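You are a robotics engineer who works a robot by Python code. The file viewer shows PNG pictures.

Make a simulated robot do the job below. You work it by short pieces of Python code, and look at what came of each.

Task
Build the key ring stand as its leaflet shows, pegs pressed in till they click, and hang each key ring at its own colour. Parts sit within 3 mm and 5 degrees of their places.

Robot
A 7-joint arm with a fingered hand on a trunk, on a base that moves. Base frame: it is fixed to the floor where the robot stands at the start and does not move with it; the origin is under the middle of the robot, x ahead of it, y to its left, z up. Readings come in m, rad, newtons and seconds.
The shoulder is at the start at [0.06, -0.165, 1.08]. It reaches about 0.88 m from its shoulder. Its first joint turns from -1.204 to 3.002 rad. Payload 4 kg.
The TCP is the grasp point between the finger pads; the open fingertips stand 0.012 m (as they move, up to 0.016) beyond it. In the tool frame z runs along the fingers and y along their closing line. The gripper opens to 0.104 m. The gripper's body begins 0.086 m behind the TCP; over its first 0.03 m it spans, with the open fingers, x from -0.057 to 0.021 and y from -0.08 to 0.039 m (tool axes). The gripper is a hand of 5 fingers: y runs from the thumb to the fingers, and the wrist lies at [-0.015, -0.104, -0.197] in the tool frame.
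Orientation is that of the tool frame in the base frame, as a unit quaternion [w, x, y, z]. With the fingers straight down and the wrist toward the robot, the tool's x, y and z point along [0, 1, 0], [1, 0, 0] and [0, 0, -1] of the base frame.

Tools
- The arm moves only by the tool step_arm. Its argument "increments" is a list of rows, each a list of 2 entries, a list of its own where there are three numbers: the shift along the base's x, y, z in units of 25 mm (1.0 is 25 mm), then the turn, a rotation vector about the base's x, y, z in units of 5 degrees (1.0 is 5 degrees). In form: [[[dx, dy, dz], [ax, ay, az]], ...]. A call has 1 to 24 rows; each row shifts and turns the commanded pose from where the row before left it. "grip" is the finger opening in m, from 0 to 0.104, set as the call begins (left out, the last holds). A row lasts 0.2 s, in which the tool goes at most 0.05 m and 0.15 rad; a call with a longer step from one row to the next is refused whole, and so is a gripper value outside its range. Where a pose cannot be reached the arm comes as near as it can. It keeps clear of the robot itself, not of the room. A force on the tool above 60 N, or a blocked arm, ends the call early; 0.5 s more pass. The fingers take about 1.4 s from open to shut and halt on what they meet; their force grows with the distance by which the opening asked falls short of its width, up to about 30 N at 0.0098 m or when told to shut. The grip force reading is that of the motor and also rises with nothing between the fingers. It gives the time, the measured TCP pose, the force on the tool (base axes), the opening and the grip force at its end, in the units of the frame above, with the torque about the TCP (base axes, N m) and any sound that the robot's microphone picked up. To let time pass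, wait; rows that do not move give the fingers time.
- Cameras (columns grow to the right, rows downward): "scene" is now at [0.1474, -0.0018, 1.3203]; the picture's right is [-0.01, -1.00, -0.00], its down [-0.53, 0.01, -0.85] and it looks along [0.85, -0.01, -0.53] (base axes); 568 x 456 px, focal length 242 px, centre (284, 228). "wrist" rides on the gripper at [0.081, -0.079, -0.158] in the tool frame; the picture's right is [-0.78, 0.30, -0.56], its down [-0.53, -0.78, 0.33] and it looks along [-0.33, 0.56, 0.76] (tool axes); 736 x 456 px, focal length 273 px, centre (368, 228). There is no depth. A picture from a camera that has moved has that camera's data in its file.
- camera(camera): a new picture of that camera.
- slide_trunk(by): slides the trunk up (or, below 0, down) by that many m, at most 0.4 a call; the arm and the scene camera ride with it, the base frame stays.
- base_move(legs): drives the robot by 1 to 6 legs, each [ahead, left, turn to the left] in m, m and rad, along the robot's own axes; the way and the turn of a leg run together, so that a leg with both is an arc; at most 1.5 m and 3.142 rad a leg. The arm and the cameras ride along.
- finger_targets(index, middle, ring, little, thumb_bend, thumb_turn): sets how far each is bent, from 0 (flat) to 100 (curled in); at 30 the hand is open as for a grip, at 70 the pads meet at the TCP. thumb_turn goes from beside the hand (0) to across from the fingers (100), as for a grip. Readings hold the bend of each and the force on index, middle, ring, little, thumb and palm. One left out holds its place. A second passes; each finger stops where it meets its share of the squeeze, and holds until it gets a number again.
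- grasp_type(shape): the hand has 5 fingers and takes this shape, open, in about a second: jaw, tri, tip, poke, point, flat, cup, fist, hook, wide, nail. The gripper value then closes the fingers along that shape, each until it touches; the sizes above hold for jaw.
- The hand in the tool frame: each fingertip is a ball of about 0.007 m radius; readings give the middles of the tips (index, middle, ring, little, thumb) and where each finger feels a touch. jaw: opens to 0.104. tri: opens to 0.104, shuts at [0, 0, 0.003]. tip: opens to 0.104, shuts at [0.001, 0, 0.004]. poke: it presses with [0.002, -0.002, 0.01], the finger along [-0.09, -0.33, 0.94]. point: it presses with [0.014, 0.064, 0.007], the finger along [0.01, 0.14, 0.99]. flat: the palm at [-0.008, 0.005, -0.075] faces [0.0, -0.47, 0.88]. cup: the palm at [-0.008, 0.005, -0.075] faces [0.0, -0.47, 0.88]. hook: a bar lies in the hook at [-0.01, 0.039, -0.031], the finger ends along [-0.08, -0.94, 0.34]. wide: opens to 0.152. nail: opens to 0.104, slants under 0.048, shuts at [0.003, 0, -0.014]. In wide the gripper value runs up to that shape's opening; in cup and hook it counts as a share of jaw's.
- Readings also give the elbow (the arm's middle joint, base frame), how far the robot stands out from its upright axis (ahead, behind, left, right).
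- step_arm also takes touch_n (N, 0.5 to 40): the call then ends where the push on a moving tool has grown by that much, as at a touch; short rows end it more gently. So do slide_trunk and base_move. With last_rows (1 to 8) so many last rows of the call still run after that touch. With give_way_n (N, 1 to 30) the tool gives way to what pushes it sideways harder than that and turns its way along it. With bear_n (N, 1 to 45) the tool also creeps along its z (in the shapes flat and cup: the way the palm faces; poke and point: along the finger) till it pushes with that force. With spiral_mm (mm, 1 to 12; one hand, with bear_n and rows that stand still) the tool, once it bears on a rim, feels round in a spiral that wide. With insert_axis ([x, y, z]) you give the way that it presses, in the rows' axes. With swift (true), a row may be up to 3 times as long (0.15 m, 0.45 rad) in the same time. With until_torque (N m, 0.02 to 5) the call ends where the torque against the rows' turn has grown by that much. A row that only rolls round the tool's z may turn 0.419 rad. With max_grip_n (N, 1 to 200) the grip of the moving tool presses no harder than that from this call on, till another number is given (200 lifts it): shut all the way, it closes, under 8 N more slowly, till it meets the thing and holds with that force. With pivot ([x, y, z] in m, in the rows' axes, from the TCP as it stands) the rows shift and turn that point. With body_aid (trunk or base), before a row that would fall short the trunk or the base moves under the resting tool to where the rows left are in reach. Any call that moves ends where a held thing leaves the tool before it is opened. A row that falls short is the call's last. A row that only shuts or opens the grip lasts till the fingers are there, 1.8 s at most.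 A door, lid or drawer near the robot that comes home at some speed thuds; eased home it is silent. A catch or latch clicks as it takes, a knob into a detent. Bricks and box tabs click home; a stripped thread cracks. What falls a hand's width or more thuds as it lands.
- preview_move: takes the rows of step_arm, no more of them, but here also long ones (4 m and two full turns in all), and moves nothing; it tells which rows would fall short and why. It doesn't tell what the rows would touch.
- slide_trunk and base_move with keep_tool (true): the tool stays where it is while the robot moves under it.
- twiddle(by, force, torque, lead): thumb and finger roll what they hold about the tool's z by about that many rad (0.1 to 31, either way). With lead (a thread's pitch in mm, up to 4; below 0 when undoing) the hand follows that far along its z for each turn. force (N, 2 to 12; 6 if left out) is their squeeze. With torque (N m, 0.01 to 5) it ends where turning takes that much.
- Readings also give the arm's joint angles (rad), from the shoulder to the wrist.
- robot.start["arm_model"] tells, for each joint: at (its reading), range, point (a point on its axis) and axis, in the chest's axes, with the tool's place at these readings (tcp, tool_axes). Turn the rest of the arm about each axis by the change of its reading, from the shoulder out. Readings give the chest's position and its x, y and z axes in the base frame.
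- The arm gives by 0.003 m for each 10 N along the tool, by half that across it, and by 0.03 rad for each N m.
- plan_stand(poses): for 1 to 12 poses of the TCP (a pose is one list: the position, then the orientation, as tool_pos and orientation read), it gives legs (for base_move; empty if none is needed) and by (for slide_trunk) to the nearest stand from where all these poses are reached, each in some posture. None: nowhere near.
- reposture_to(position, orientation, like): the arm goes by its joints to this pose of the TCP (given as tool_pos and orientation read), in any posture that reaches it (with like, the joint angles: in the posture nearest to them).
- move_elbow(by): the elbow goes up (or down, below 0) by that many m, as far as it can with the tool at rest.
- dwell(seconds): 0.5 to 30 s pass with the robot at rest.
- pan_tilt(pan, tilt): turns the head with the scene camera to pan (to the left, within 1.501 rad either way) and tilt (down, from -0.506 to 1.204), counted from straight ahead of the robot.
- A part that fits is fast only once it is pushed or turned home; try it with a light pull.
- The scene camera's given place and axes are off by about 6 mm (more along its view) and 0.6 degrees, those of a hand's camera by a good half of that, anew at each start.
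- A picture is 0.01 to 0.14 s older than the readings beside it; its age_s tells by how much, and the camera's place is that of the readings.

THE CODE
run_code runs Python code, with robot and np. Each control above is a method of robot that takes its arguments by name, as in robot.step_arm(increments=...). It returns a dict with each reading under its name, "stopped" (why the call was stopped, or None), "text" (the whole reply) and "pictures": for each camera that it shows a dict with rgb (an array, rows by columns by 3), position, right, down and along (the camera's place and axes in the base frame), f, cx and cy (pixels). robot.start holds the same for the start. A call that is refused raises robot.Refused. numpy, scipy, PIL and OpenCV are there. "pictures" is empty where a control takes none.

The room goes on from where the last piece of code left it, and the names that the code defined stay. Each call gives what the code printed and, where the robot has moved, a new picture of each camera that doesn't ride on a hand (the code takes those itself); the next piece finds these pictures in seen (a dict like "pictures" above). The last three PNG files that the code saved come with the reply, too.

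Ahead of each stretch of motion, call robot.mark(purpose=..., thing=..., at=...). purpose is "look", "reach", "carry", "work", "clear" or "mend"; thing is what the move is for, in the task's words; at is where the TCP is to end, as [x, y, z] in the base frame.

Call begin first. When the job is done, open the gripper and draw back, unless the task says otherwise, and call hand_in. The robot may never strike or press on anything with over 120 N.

Request:
begin()

```text
The code runs in /workdir/runs/start0.
t: 0.0
tool_pos: [0.3526, 0.151, 1.1405]
orientation: [-0.001, 0.707, 0.707, 0.0]
ft_force: [-0.3, 0.1, 0.1]
moment: [-0.01, 0.02, -0.03]
width: 0.1034
grip_force: 0.0
shape: jaw
bend: [30.0, 30.0, 30.0, 30.0, 30.0, 97.0]
finger forces: [0.0, 0.0, 0.0, 0.0, 0.0, 0.0]
fingertips: [[0.0058, 0.0583, 0.0032], [-0.011, 0.0585, 0.0047], [-0.0282, 0.059, -0.0006], [-0.0428, 0.0569, -0.0193], [-0.0002, -0.0591, 0.0017]]
joint angles: [2.133, 0.044, -1.204, 1.819, -1.566, 1.943, -1.381]
elbow: [0.3437, -0.1576, 1.2686]
trunk travel left (down, up): [-0.575, 0.335]
robot x, y, heading: [-0.0003, -0.0012, -0.003]
stands out: [0.428, 0.24, 0.24, 0.24]
chest position: [0.0019, -0.0005, 1.0795]
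chest axes: [[1.0, 0.0, -0.0021], [0.0, 1.0, 0.0006], [0.0021, -0.0006, 1.0]]
head pan, tilt: [-0.01, 0.557]
at 0 s; pictures: scene
```

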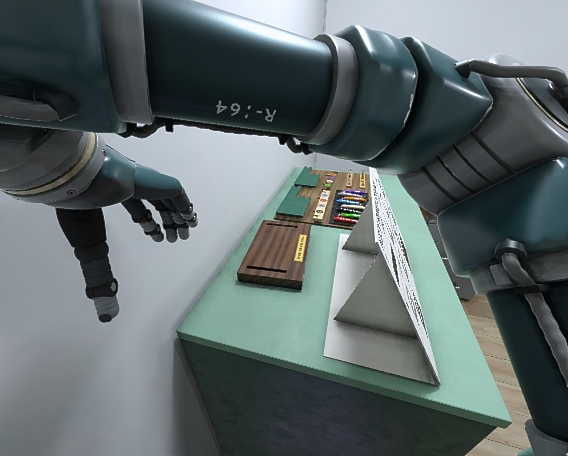

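```python
from PIL import Image
import json
def save(p,name,scale=2,crop=None):
    im=Image.fromarray(np.asarray(p['rgb']).astype(np.uint8))
    if crop: im=im.crop(crop)
    im=im.resize((int(im.width*scale),int(im.height*scale)),Image.LANCZOS)
    im.save(name)
print(robot.start.keys())
print({k:v for k,v in robot.start.items() if k not in('pictures','text')})
s=robot.camera(camera='scene'); w=robot.camera(camera='wrist')
print(s['text']); print(w['text'])
ps=s['pictures']['scene']; pw=w['pictures']['wrist']
print({k:v for k,v in ps.items() if k!='rgb'})
print({k:v for k,v in pw.items() if k!='rgb'})
save(ps,'s.png',5,(220,150,450,400)); save(pw,'w.png',2)
```

```text
dict_keys(['stopped', 'text', 't', 'tool_pos', 'orientation', 'ft_force', 'moment', 'width', 'grip_force', 'shape', 'bend', 'finger forces', 'fingertips', 'joint angles', 'elbow', 'trunk travel left (down, up)', 'robot x, y, heading', 'stands out', 'chest position', 'chest axes', 'head pan, tilt', 'pictures', 'arm_model'])
{'stopped': None, 't': 0.0, 'tool_pos': [0.3526, 0.151, 1.1405], 'orientation': [-0.001, 0.707, 0.707, 0.0], 'ft_force': [-0.3, 0.1, 0.1], 'moment': [-0.01, 0.02, -0.03], 'width': 0.1034, 'grip_force': 0.0, 'shape': 'jaw', 'bend': [30.0, 30.0, 30.0, 30.0, 30.0, 97.0], 'finger forces': [0.0, 0.0, 0.0, 0.0, 0.0, 0.0], 'fingertips': [[0.0058, 0.0583, 0.0032], [-0.011, 0.0585, 0.0047], [-0.0282, 0.059, -0.0006], [-0.0428, 0.0569, -0.0193], [-0.0002, -0.0591, 0.0017]], 'joint angles': [2.133, 0.044, -1.204, 1.819, -1.566, 1.943, -1.381], 'elbow': [0.3437, -0.1576, 1.2686], 'trunk travel left (down, up)': [-0.575, 0.335], 'robot x, y, heading': [-0.0003, -0.0012, -0.003], 'stands out': [0.428, 0.24, 0.24, 0.24], 'chest position': [0.0019, -0.0005, 1.0795], 'chest axes': [[1.0, 0.0, -0.0021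], [0.0, 1.0, 0.0006], [0.0021, -0.0006, 1.0]], 'head pan, tilt': [-0.01, 0.557], 'arm_model': {'at': [2.13227, 0.04294, -1.2048, 1.81951, -1.56626, 1.94185, -1.37968], 'range': [[-1.15192, 2.96706], [-0.40143, 2.56563], [-2.56563, 2.56563], [0.03491, 2.51327], [-2.86234, 2.86234], [-2.00713, 2.00713], [-3.00197, 3.00197]], 'point': [[0.0577, -0.0943, 0.0001], [0.0577, -0.1643, 0.0001], [0.1438, -0.1687, 0.0546], [0.3417, -0.1602, 0.1881], [0.3204, -0.0627, 0.2187], [0.242, 0.1364, 0.2583], [0.2753, 0.1364, 0.2145]], 'axis': [[0.0, -1.0, 0.0006], [0.5342, -0.0005, -0.8454], [0.8446, -0.0427, 0.5337], [-0.5118, -0.3571, 0.7814], [-0.3603, 0.9149, 0.1821], [-0.7822, -0.1899, -0.5934], [0.6044, 0.0001, -0.7967]], 'slides': [False, False, False, False, False, False, False], 'tcp': [0.3471, 0.1514, 0.0614], 'tool_axes': [[-0.0001, 1.0, 0.0001], [1.0, 0.0001, 0.0032], [0.0032, 0.0001, -1.0]]}}
taken
taken
{'position': array([ 0.1474, -0.0018,  1.3203]), 'right': array([-9.8e-03, -1.0e+00, -6.0e-04]), 'down': array([-0.5307,  0.0057, -0.8475]), 'along': array([ 0.8475, -0.008 , -0.5307]), 'f': 242.0, 'cx': 284.0, 'cy': 228.0, 'age_s': 0.108}
{'position': array([0.2726, 0.2296, 1.299 ]), 'right': array([ 0.2967, -0.7782,  0.5534]), 'down': array([-0.7779, -0.5331, -0.3325]), 'along': array([ 0.5538, -0.3319, -0.7636]), 'f': 273.0, 'cx': 368.0, 'cy': 228.0, 'age_s': 0.108}
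at 0 s; pictures: s.png, w.png
```

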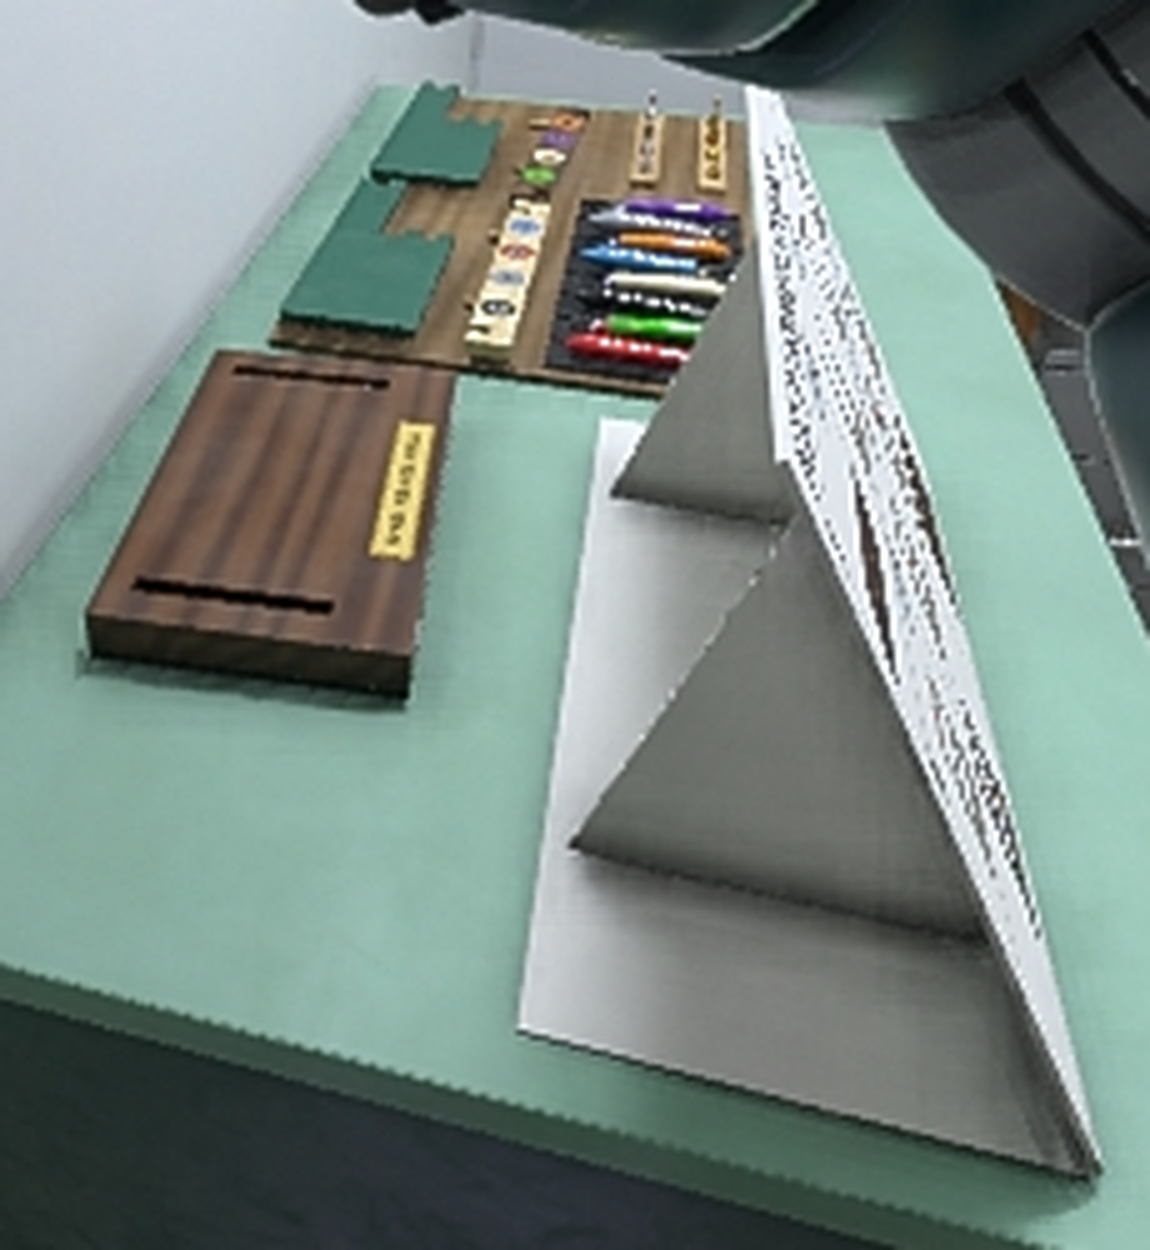

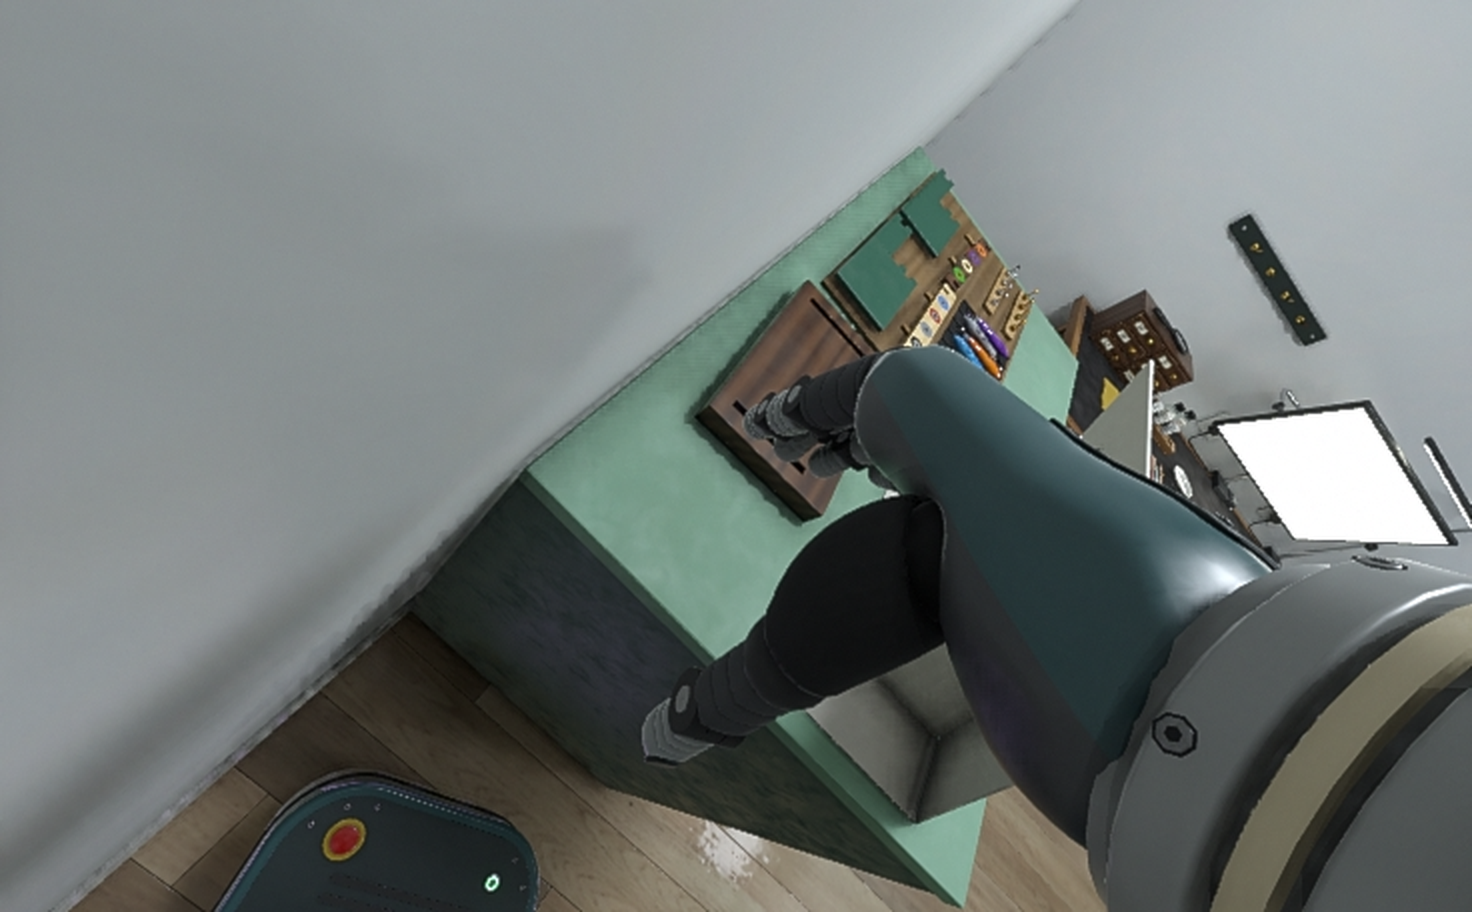

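```python
def ray(p,u,v):
    d=np.array(p['along'])+np.array(p['right'])*(u-p['cx'])/p['f']+np.array(p['down'])*(v-p['cy'])/p['f']
    return np.array(p['position']),d/np.linalg.norm(d)
def onz(p,u,v,z):
    o,d=ray(p,u,v); return o+d*(z-o[2])/d[2]
def tri(obs):
    A=np.zeros((3,3));b=np.zeros(3)
    for p,u,v in obs:
        o,d=ray(p,u,v);M=np.eye(3)-np.outer(d,d);A+=M;b+=M@o
    X=np.linalg.solve(A,b)
    return X,[float(np.linalg.norm(np.cross(X-ray(p,u,v)[0],ray(p,u,v)[1]))) for p,u,v in obs]
def proj(p,X):
    d=np.array(X)-np.array(p['position']);z=d@np.array(p['along'])
    return np.array([p['cx']+p['f']*(d@np.array(p['right']))/z,p['cy']+p['f']*(d@np.array(p['down']))/z])
np.set_printoptions(precision=4,suppress=True,linewidth=150)
print(tri([(ps,177,331),(pw,263,234.5)]))
print(tri([(ps,511,423),(pw,481.5,452)]))
print(tri([(ps,237,273),(pw,348.5,206)]))
print(tri([(ps,295,167),(pw,460,73.5)]))
ps0,pw0=ps,pw
robot.mark(purpose='look',thing='the floor in front of the counter',at=[0.3526,0.151,1.1405])
r=robot.pan_tilt(pan=-0.95,tilt=0.75)
print(r['text'])
```

```text
(array([0.4496, 0.2102, 0.8882]), [0.0012260672059328547, 0.0012260672059329417])
(array([ 0.2946, -0.3422,  0.8789]), [0.0022440933211667186, 0.002244093321166538])
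(array([0.5756, 0.1098, 0.9169]), [0.008666307388637278, 0.00866630738863726])
(array([ 1.3933, -0.0705,  0.9091]), [0.008094906047638854, 0.008094906047638697])
t: 1.6
tool_pos: [0.3528, 0.1513, 1.1403]
orientation: [-0.001, 0.707, 0.707, 0.0]
ft_force: [0.2, -0.1, 0.6]
moment: [0.0, 0.01, -0.02]
width: 0.1034
grip_force: 0.2
shape: jaw
bend: [30.0, 30.0, 30.0, 30.0, 30.0, 97.0]
finger forces: [0.1, 0.0, 0.1, 0.1, 0.1, 0.0]
fingertips: [[0.0058, 0.0583, 0.0032], [-0.011, 0.0585, 0.0047], [-0.0282, 0.059, -0.0006], [-0.0428, 0.0569, -0.0193], [-0.0002, -0.0591, 0.0017]]
joint angles: [2.131, 0.042, -1.204, 1.819, -1.567, 1.941, -1.381]
elbow: [0.3485, -0.1597, 1.2662]
trunk travel left (down, up): [-0.575, 0.335]
robot x, y, heading: [-0.0003, -0.0012, -0.003]
stands out: [0.428, 0.24, 0.24, 0.24]
chest position: [0.0019, -0.0005, 1.0795]
chest axes: [[1.0, 0.0, -0.0021], [0.0, 1.0, 0.0007], [0.0021, -0.0007, 1.0]]
head pan, tilt: [-0.948, 0.749]
at 2 s; pictures: scene
```

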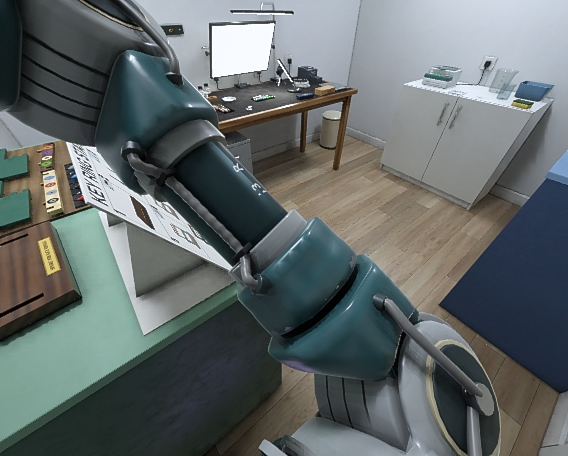

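```python
p=seen['scene']; ps1=p
for n,u,v,z in [('blue corner',439,304,0),('blue near',566,398,0),('white cab',470,209,0),('white cab l',381,169,0),('desk leg',335,169,0),('desk leg2',303,152,0),('counter foot',282,385,0),('under desk',250,170,0),('ctr edge',0,443,0.885),('ctr edge2',235,289,0.885)]:
    print(n,onz(p,u,v,z))
for n,u,v,z in [('nl',177,331,.885),('nr',511,423,.885),('fl',295,167,.885),('fr',397,175,.885),('r',440,280,.885),('leaf nl',324,356,.885),('leaf nr',439,386,.885),('leaf fl',340,234,.885),('leaf top n',377,242,1.05)]:
    print(n,onz(ps0,u,v,z))
save(p,'s.png',2.5)
```

```text
blue corner [-0.2109 -1.2075  0.    ]
blue near [-0.7703 -1.0373  0.    ]
white cab [-0.2463 -2.3404  0.    ]
white cab l [ 0.6138 -2.5647  0.    ]
desk leg [ 1.0131 -2.2768  0.    ]
desk leg2 [ 1.5059 -2.4163 -0.    ]
counter foot [ 0.2993 -0.3314  0.    ]
under desk [ 1.7357 -1.7296  0.    ]
ctr edge [0.4248 0.1105 0.885 ]
ctr edge2 [ 0.3397 -0.2342  0.885 ]
nl [0.4532 0.2115 0.885 ]
nr [ 0.2946 -0.3393  0.885 ]
fl [ 1.4938 -0.0772  0.885 ]
fr [ 1.3563 -0.602   0.885 ]
r [ 0.5912 -0.3994  0.885 ]
leaf nl [ 0.3987 -0.0775  0.885 ]
leaf nr [ 0.346  -0.2606  0.885 ]
leaf fl [ 0.8037 -0.1905  0.885 ]
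leaf top n [ 0.5263 -0.1845  1.05  ]
at 2 s; pictures: s.png
```

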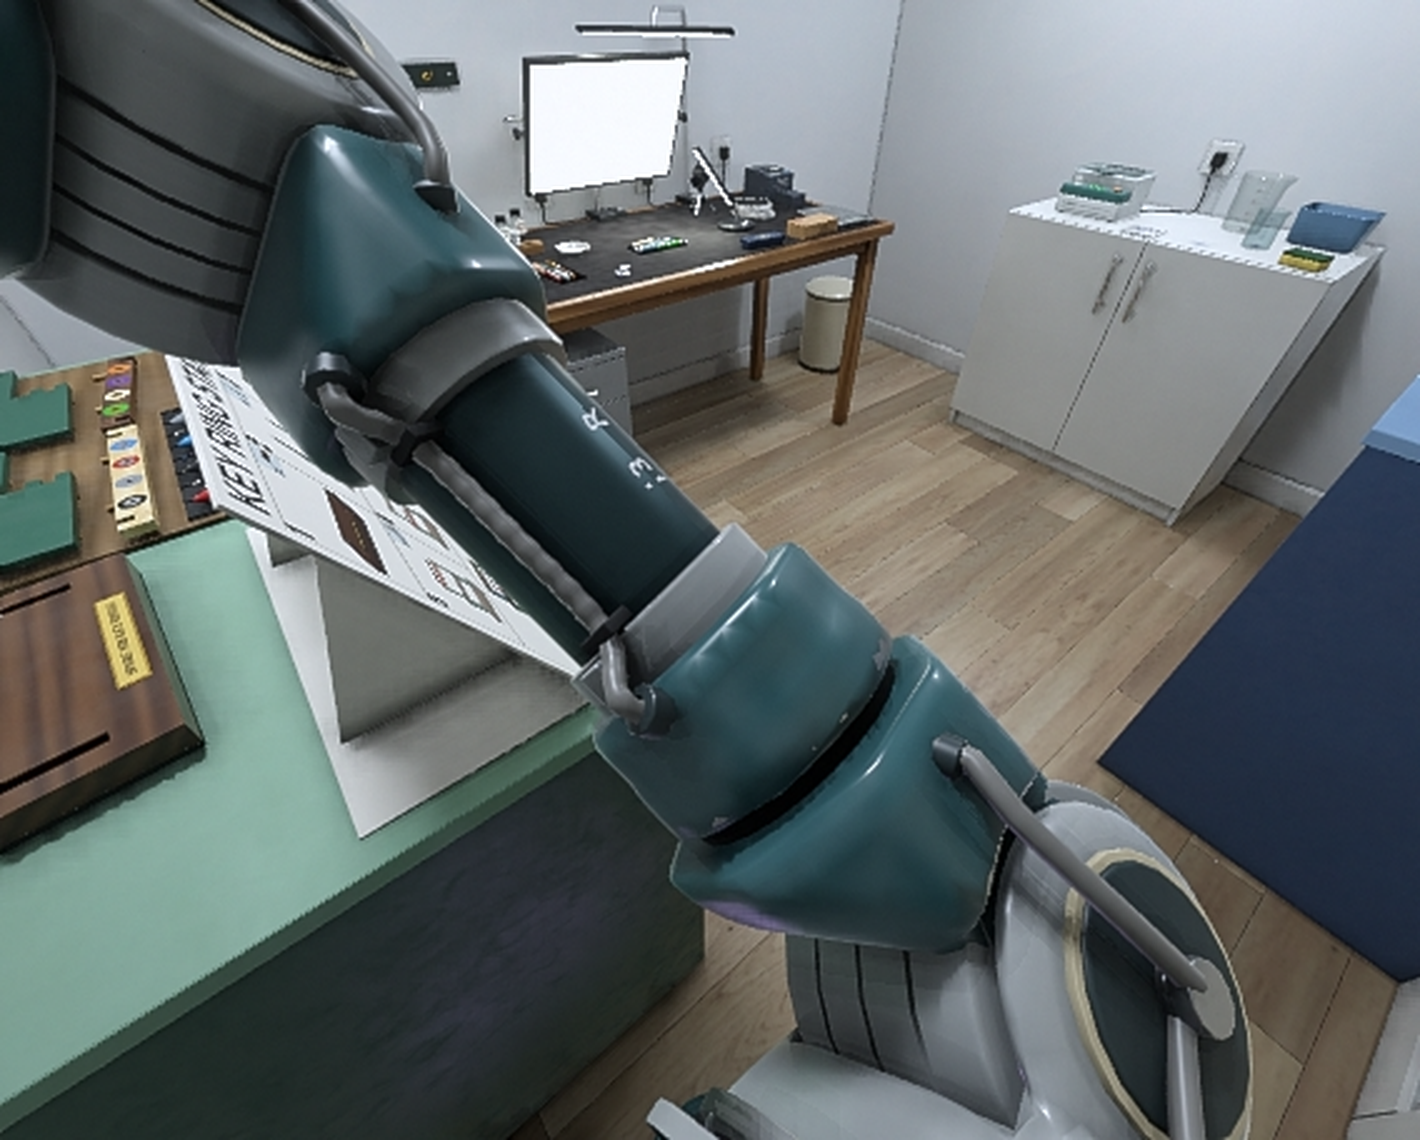

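```python
from scipy.spatial.transform import Rotation as Rot
C=np.array([0.2946,-0.3393,0]); th=np.radians(-15.8)
e1=np.array([np.cos(th),np.sin(th),0]); e2=np.array([-np.sin(th),np.cos(th),0]); e3=np.array([0,0,1.])
E=np.array([e1,e2,e3]).T
def toC(X): return E.T@(np.array(X)-C)
def fromC(X): return E@np.array(X)+C
print(toC(onz(ps0,324,356,.885)),toC(onz(ps0,439,386,.885)),toC(onz(ps0,340,234,.885)))
for z in (1.05,1.1,1.12,1.15): print(z,toC(onz(ps0,376.5,242,z)),toC(onz(ps1,87,202,z)),toC(onz(ps0,370,167,z)))
print(tri([(ps0,370,167),(pw0,575,181)]))
print(tri([(ps0,376.5,242),(pw0,575,181)]))
for uv in [(237,273),(302,281),(311,224),(263,220)]: print(toC(onz(ps0,*uv,.905)))
AM=robot.start['arm_model']
def fk_chest(q):
    Rm=np.eye(3);t=np.zeros(3);pts=[];axs=[]
    for i in range(7):
        a=np.array(AM['axis'][i]);a=a/np.linalg.norm(a);p=np.array(AM['point'][i])
        pts.append(Rm@p+t);axs.append(Rm@a)
        Ri=Rot.from_rotvec(a*(q[i]-AM['at'][i])).as_matrix()
        t=Rm@(p-Ri@p)+t;Rm=Rm@Ri
    return Rm@np.array(AM['tcp'])+t,Rm@np.array(AM['tool_axes']).T,np.array(pts),np.array(axs)
print(fk_chest(r['joint angles']))
print(fk_chest([0,0,0,0,0,0,0]))
```

```text
[0.0289 0.2802 0.885 ] [0.028  0.0897 0.885 ] [0.4494 0.2818 0.885 ]
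1.05 [0.1806 0.213  1.05  ] [0.2184 0.2619 1.05  ] [0.6526 0.2124 1.05  ]
1.1 [0.104  0.2263 1.1   ] [0.1245 0.2507 1.1   ] [0.4887 0.2258 1.1   ]
1.12 [0.0733 0.2316 1.12  ] [0.087  0.2462 1.12  ] [0.4231 0.2311 1.12  ]
1.15 [0.0274 0.2395 1.15  ] [0.0306 0.2395 1.15  ] [0.3248 0.2392 1.15  ]
(array([ 0.7814, -0.2367,  1.1269]), [0.011708918409183198, 0.0117089184091829])
(array([ 0.5245, -0.1043,  1.1478]), [0.0945647251643679, 0.09456472516436784])
[0.1716 0.5168 0.905 ]
[0.1868 0.3547 0.905 ]
[0.454  0.3793 0.905 ]
[0.4372 0.542  0.905 ]
(array([0.347 , 0.1519, 0.0612]), array([[-0.0023,  1.    ,  0.0023],
       [ 1.    ,  0.0023,  0.0007],
       [ 0.0007,  0.0023, -1.    ]]), array([[ 0.0577, -0.0943,  0.0001],
       [ 0.0577, -0.1643,  0.0001],
       [ 0.1439, -0.1686,  0.0545],
       [ 0.3419, -0.1599,  0.1877],
       [ 0.3206, -0.0624,  0.2184],
       [ 0.2421,  0.1366,  0.2582],
       [ 0.2753,  0.1367,  0.2144]]), array([[ 0.    , -1.    ,  0.0006],
       [ 0.5331, -0.0005, -0.846 ],
       [ 0.8453, -0.0418,  0.5326],
       [-0.5104, -0.3579,  0.782 ],
       [-0.3608,  0.9145,  0.183 ],
       [-0.7825, -0.19  , -0.5929],
       [ 0.6037,  0.0019, -0.7972]]))
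(array([ 0.0243, -0.1499, -0.8804]), array([[-0.0001,  0.8   , -0.6001],
       [ 1.    , -0.0002, -0.0005],
       [-0.0006, -0.6001, -0.8   ]]), array([[ 0.0577, -0.0943,  0.0001],
       [ 0.0577, -0.1643,  0.0002],
       [ 0.058 , -0.1644, -0.1018],
       [ 0.0784, -0.1646, -0.3398],
       [ 0.0586, -0.1646, -0.4423],
       [ 0.0591, -0.1648, -0.6599],
       [ 0.0593, -0.1648, -0.7149]]), array([[ 0.    , -1.    ,  0.0006],
       [-1.    ,  0.    , -0.0021],
       [ 0.002 , -0.0007, -1.    ],
       [-0.    , -1.    ,  0.0007],
       [ 0.0021, -0.0007, -1.    ],
       [ 0.0001, -1.    ,  0.0006],
       [ 0.0022, -0.0006, -1.    ]]))
at 2 s; pictures: none, as the robot has not moved
```

```python
r=robot.pan_tilt(pan=-1.5,tilt=0.85)
p=robot.camera(camera='scene')['pictures']['scene']; ps2=p
from PIL import ImageDraw
def overlay(p,pts,name,scale=2,crop=None,lines=None):
    im=Image.fromarray(np.asarray(p['rgb']).astype(np.uint8))
    x0,y0=(crop[0],crop[1]) if crop else (0,0)
    if crop: im=im.crop(crop)
    im=im.resize((int(im.width*scale),int(im.height*scale)),Image.LANCZOS)
    d=ImageDraw.Draw(im)
    def P(X):
        u,v=proj(p,X); return ((u-x0)*scale,(v-y0)*scale)
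    for X,t in pts:
        if (np.array(X)-p['position'])@p['along']<0.01: continue
        u,v=P(X); d.ellipse([u-2,v-2,u+2,v+2],fill=(255,0,0)); d.text((u+3,v-4),t,fill=(255,255,0))
    for L in lines or []:
        d.line([P(X) for X in L],fill=(255,0,255))
    im.save(name)
overlay(p,[(fromC([s,d,0]),f'{s:.1f},{d:.1f}') for s in np.arange(-0.8,0.9,0.2) for d in np.arange(-1.0,0.1,0.2)],'s.png')
```

```text
at 3 s; pictures: scene, s.png
```

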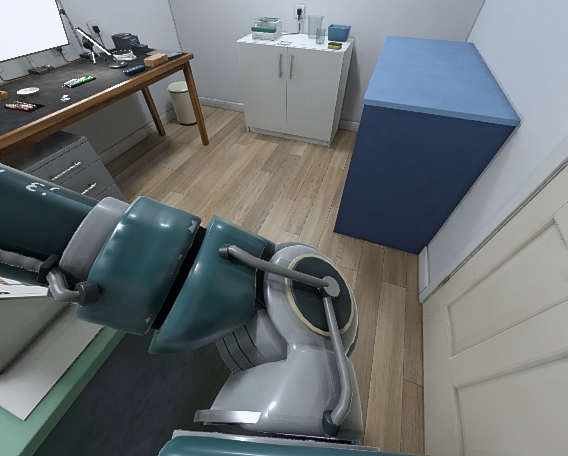

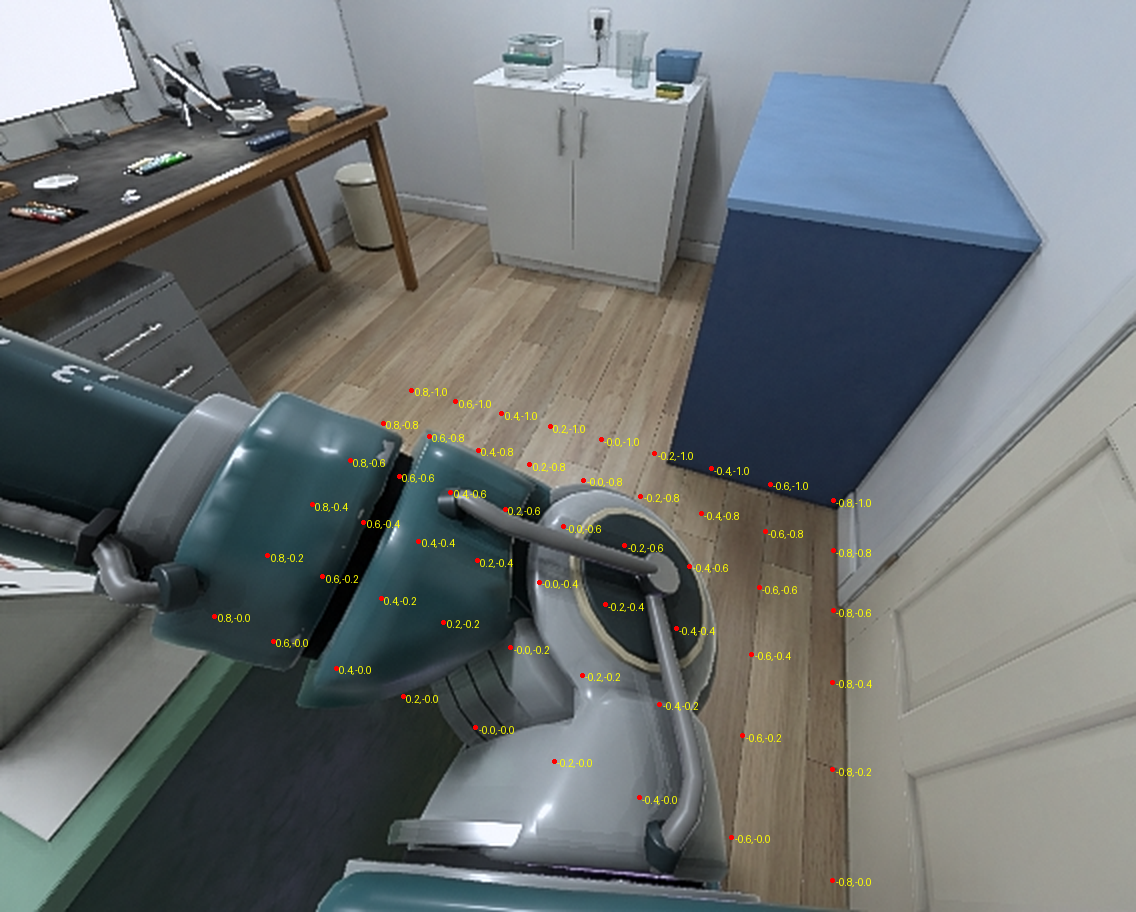

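```python
def leg_to(pose,goal):
    # pose, goal: (x,y,heading) world; constant twist leg
    dx=np.array(goal[:2])-np.array(pose[:2]); h=pose[2]; w=goal[2]-pose[2]
    b=np.array([[np.cos(h),np.sin(h)],[-np.sin(h),np.cos(h)]])@dx
    if abs(w)>1e-6:
        V=np.array([[np.sin(w),-(1-np.cos(w))],[1-np.cos(w),np.sin(w)]])/w
        b=np.linalg.solve(V,b)
    return [float(b[0]),float(b[1]),float(w)]
def standC(s,d,hdeg):
    X=fromC([s,d,0]); return (X[0],X[1],th+np.radians(hdeg))
def along_leg(pose,leg,f):
    w=leg[2]*f;b=np.array(leg[:2])*f;h=pose[2]
    if abs(w)>1e-6: b=np.array([[np.sin(w),-(1-np.cos(w))],[1-np.cos(w),np.sin(w)]])/w@b
    d=np.array([[np.cos(h),-np.sin(h)],[np.sin(h),np.cos(h)]])@b
    return (pose[0]+d[0],pose[1]+d[1],h+w)
P0=tuple(r['robot x, y, heading']); P1=standC(-0.41,-0.42,42); P2=standC(0.30,-0.37,90)
L=[leg_to(P0,P1),leg_to(P1,P2)]; print(L)
for P,l in zip([P0,P1],L):
    for f in np.linspace(0,1,7):
        x,y,h=along_leg(P,l,f); Rz=np.array([[np.cos(h),-np.sin(h)],[np.sin(h),np.cos(h)]])
        g=lambda v: toC([*(np.array([x,y])+Rz@v),0])[:2]
        print(g([0,0]),round(np.degrees(h-th)),'fingers',g([0.427,0.093]),g([0.427,0.175]),'corners',g([.24,.24]),g([.24,-.24]),g([-.24,.24]))
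```

```text
[[-0.3535883827599305, -0.5712456160929338, 0.46027626402251437], [0.3444449887304337, -0.6470366044825885, 0.8377580409572782]]
[-0.3758  0.245 ] 16 fingers [0.0103 0.4496] [-0.0117  0.5286] corners [-0.2093  0.5408] [-0.08    0.0786] [-0.6716  0.4115]
[-0.4028  0.1364] 20 fingers [-0.0334  0.37  ] [-0.0615  0.447 ] corners [-0.2595  0.444 ] [-0.0951 -0.0069] [-0.7104  0.2797]
[-0.4213  0.026 ] 24 fingers [-0.071   0.2872] [-0.1049  0.3619] corners [-0.302   0.3437] [-0.1036 -0.0933] [-0.7391  0.1453]
[-0.4313 -0.0855] 29 fingers [-0.102   0.2018] [-0.1416  0.2736] corners [-0.3367  0.2404] [-0.1054 -0.1801] [-0.7573  0.0091]
[-0.4328 -0.1974] 33 fingers [-0.1265  0.1142] [-0.1714  0.1828] corners [-0.3634  0.1348] [-0.1005 -0.2668] [-0.765  -0.1281]
[-0.4257 -0.3092] 38 fingers [-0.1441  0.0251] [-0.1942  0.09  ] corners [-0.382   0.0274] [-0.0891 -0.3528] [-0.7623 -0.2655]
[-0.41 -0.42] 42 fingers [-0.1549 -0.0652] [-0.2098 -0.0042] corners [-0.3922 -0.0811] [-0.0711 -0.4378] [-0.7489 -0.4022]
[-0.41 -0.42] 42 fingers [-0.1549 -0.0652] [-0.2098 -0.0042] corners [-0.3922 -0.0811] [-0.0711 -0.4378] [-0.7489 -0.4022]
[-0.2926 -0.4536] 50 fingers [-0.0894 -0.0667] [-0.1522 -0.014 ] corners [-0.3222 -0.1155] [ 0.0455 -0.424 ] [-0.6308 -0.4832]
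[-0.1718 -0.4705] 58 fingers [-0.0243 -0.0591] [-0.0939 -0.0157] corners [-0.2481 -0.1398] [ 0.159  -0.3942] [-0.5025 -0.5469]
[-0.0497 -0.4705] 66 fingers [ 0.039  -0.0425] [-0.0359 -0.0092] corners [-0.1713 -0.1536] [ 0.2672 -0.3488] [-0.3666 -0.5921]
[ 0.0712 -0.4534] 74 fingers [ 0.0995 -0.0173] [0.0207 0.0053] corners [-0.0934 -0.1566] [ 0.368  -0.2889] [-0.2257 -0.618 ]
[ 0.1885 -0.4197] 82 fingers [0.1558 0.0161] [0.0746 0.0275] corners [-0.0158 -0.1486] [ 0.4596 -0.2154] [-0.0826 -0.624 ]
[ 0.3  -0.37] 90 fingers [0.207 0.057] [0.125 0.057] corners [ 0.06 -0.13] [ 0.54 -0.13] [ 0.06 -0.61]
at 3 s; pictures: none, as the robot has not moved
```

```python
def tcp_after(P,v=(0.3526,0.151,1.1405)):
    h=P[2]; return [float(P[0]+np.cos(h)*v[0]-np.sin(h)*v[1]),float(P[1]+np.sin(h)*v[0]+np.cos(h)*v[1]),v[2]]
robot.mark(purpose='look',thing='the leaflet',at=tcp_after(P2))
r=robot.base_move(legs=L)
print(r['text'])
r=robot.pan_tilt(pan=0.0,tilt=0.66)
p=robot.camera(camera='scene')['pictures']['scene']; ps3=p
pw3=robot.camera(camera='wrist')['pictures']['wrist']
save(p,'s.png',4,(120,110,440,400)); save(pw3,'w.png',2)
```

```text
t: 10.7
tool_pos: [0.442, -0.3888, 1.1402]
orientation: [-0.001, 0.142, 0.99, -0.001]
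ft_force: [0.0, 1.1, -0.1]
moment: [0.04, 0.0, 0.0]
width: 0.1034
grip_force: 0.1
shape: jaw
bend: [30.0, 30.0, 30.0, 30.0, 30.0, 97.0]
finger forces: [0.0, 0.1, 0.0, 0.0, 0.0, 0.0]
fingertips: [[0.0058, 0.0583, 0.0032], [-0.011, 0.0585, 0.0047], [-0.0282, 0.059, -0.0006], [-0.0428, 0.0569, -0.0193], [-0.0002, -0.0591, 0.0017]]
joint angles: [2.131, 0.044, -1.206, 1.819, -1.567, 1.941, -1.381]
elbow: [0.7379, -0.4847, 1.2671]
trunk travel left (down, up): [-0.575, 0.335]
robot x, y, heading: [0.4874, -0.7695, 1.284]
stands out: [0.429, 0.24, 0.24, 0.24]
chest position: [0.4879, -0.7675, 1.0793]
chest axes: [[0.282, 0.9594, -0.0022], [-0.9594, 0.282, 0.0008], [0.0014, 0.0019, 1.0]]
head pan, tilt: [-1.499, 0.85]
at 13 s; pictures: scene, s.png, w.png
```

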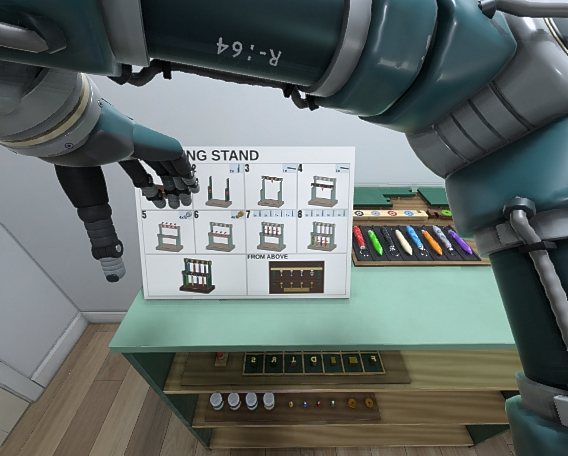

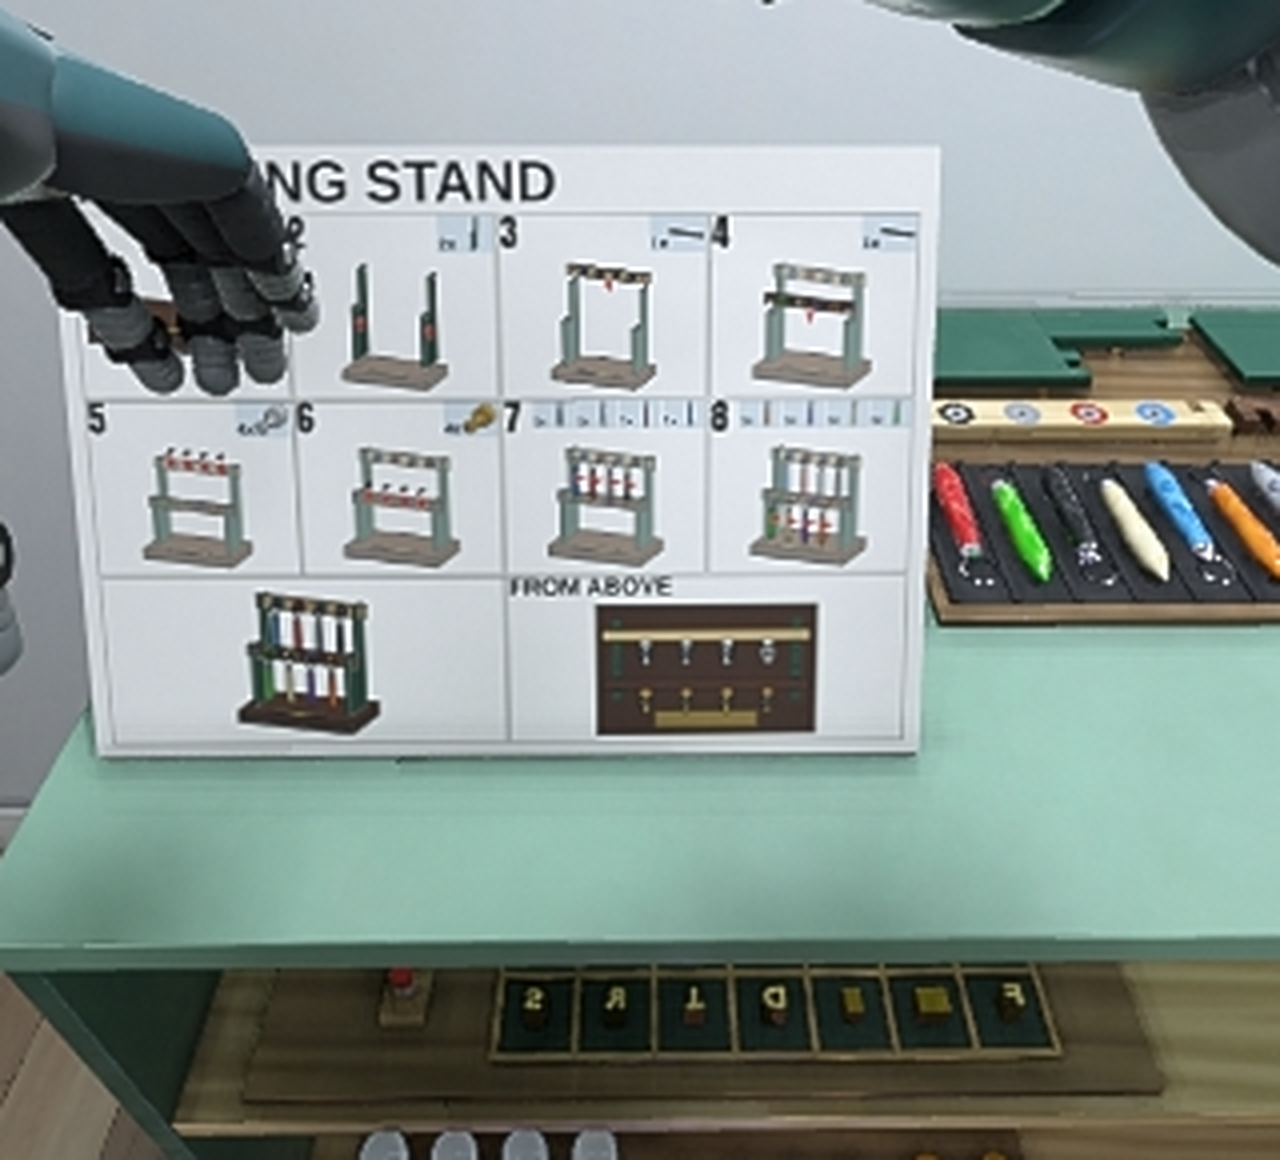

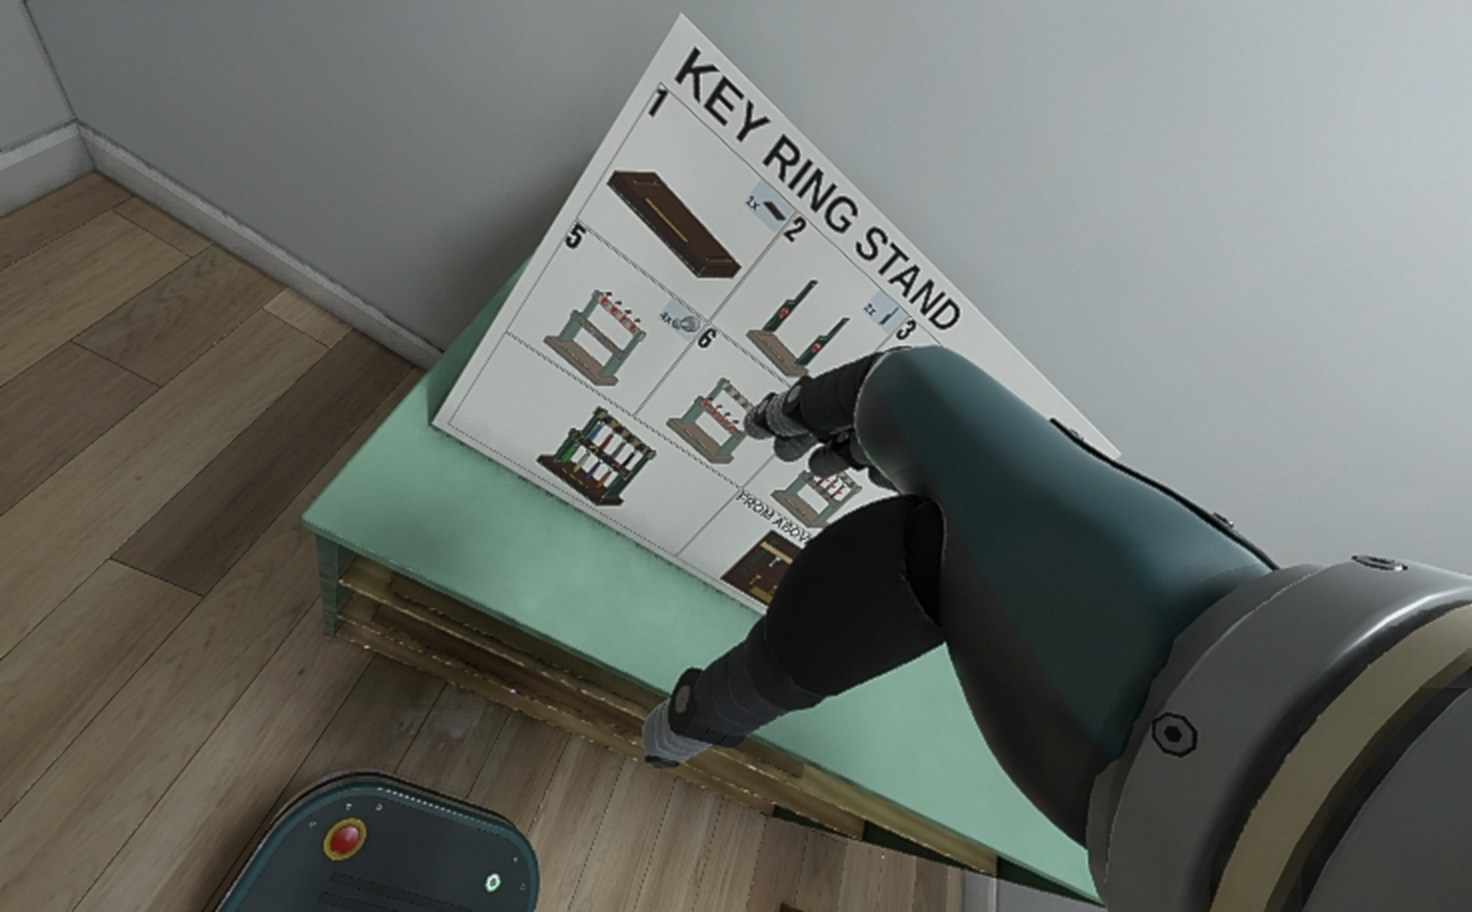

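```python
import cv2
def snap(cam,n=4):
    ps=[robot.camera(camera=cam)['pictures'][cam] for _ in range(n)]
    p=dict(ps[-1]); p['rgb']=np.mean([np.asarray(q['rgb'],float) for q in ps],0).round().clip(0,255).astype(np.uint8)
    return p
ps3=snap('scene',8); pw3=snap('wrist',8)
save(ps3,'a.png',9,(190,158,358,258)); save(ps3,'b.png',9,(170,250,335,300)); save(pw3,'c.png',6,(250,80,450,270))
```

```text
at 13 s; pictures: a.png, b.png, c.png
```

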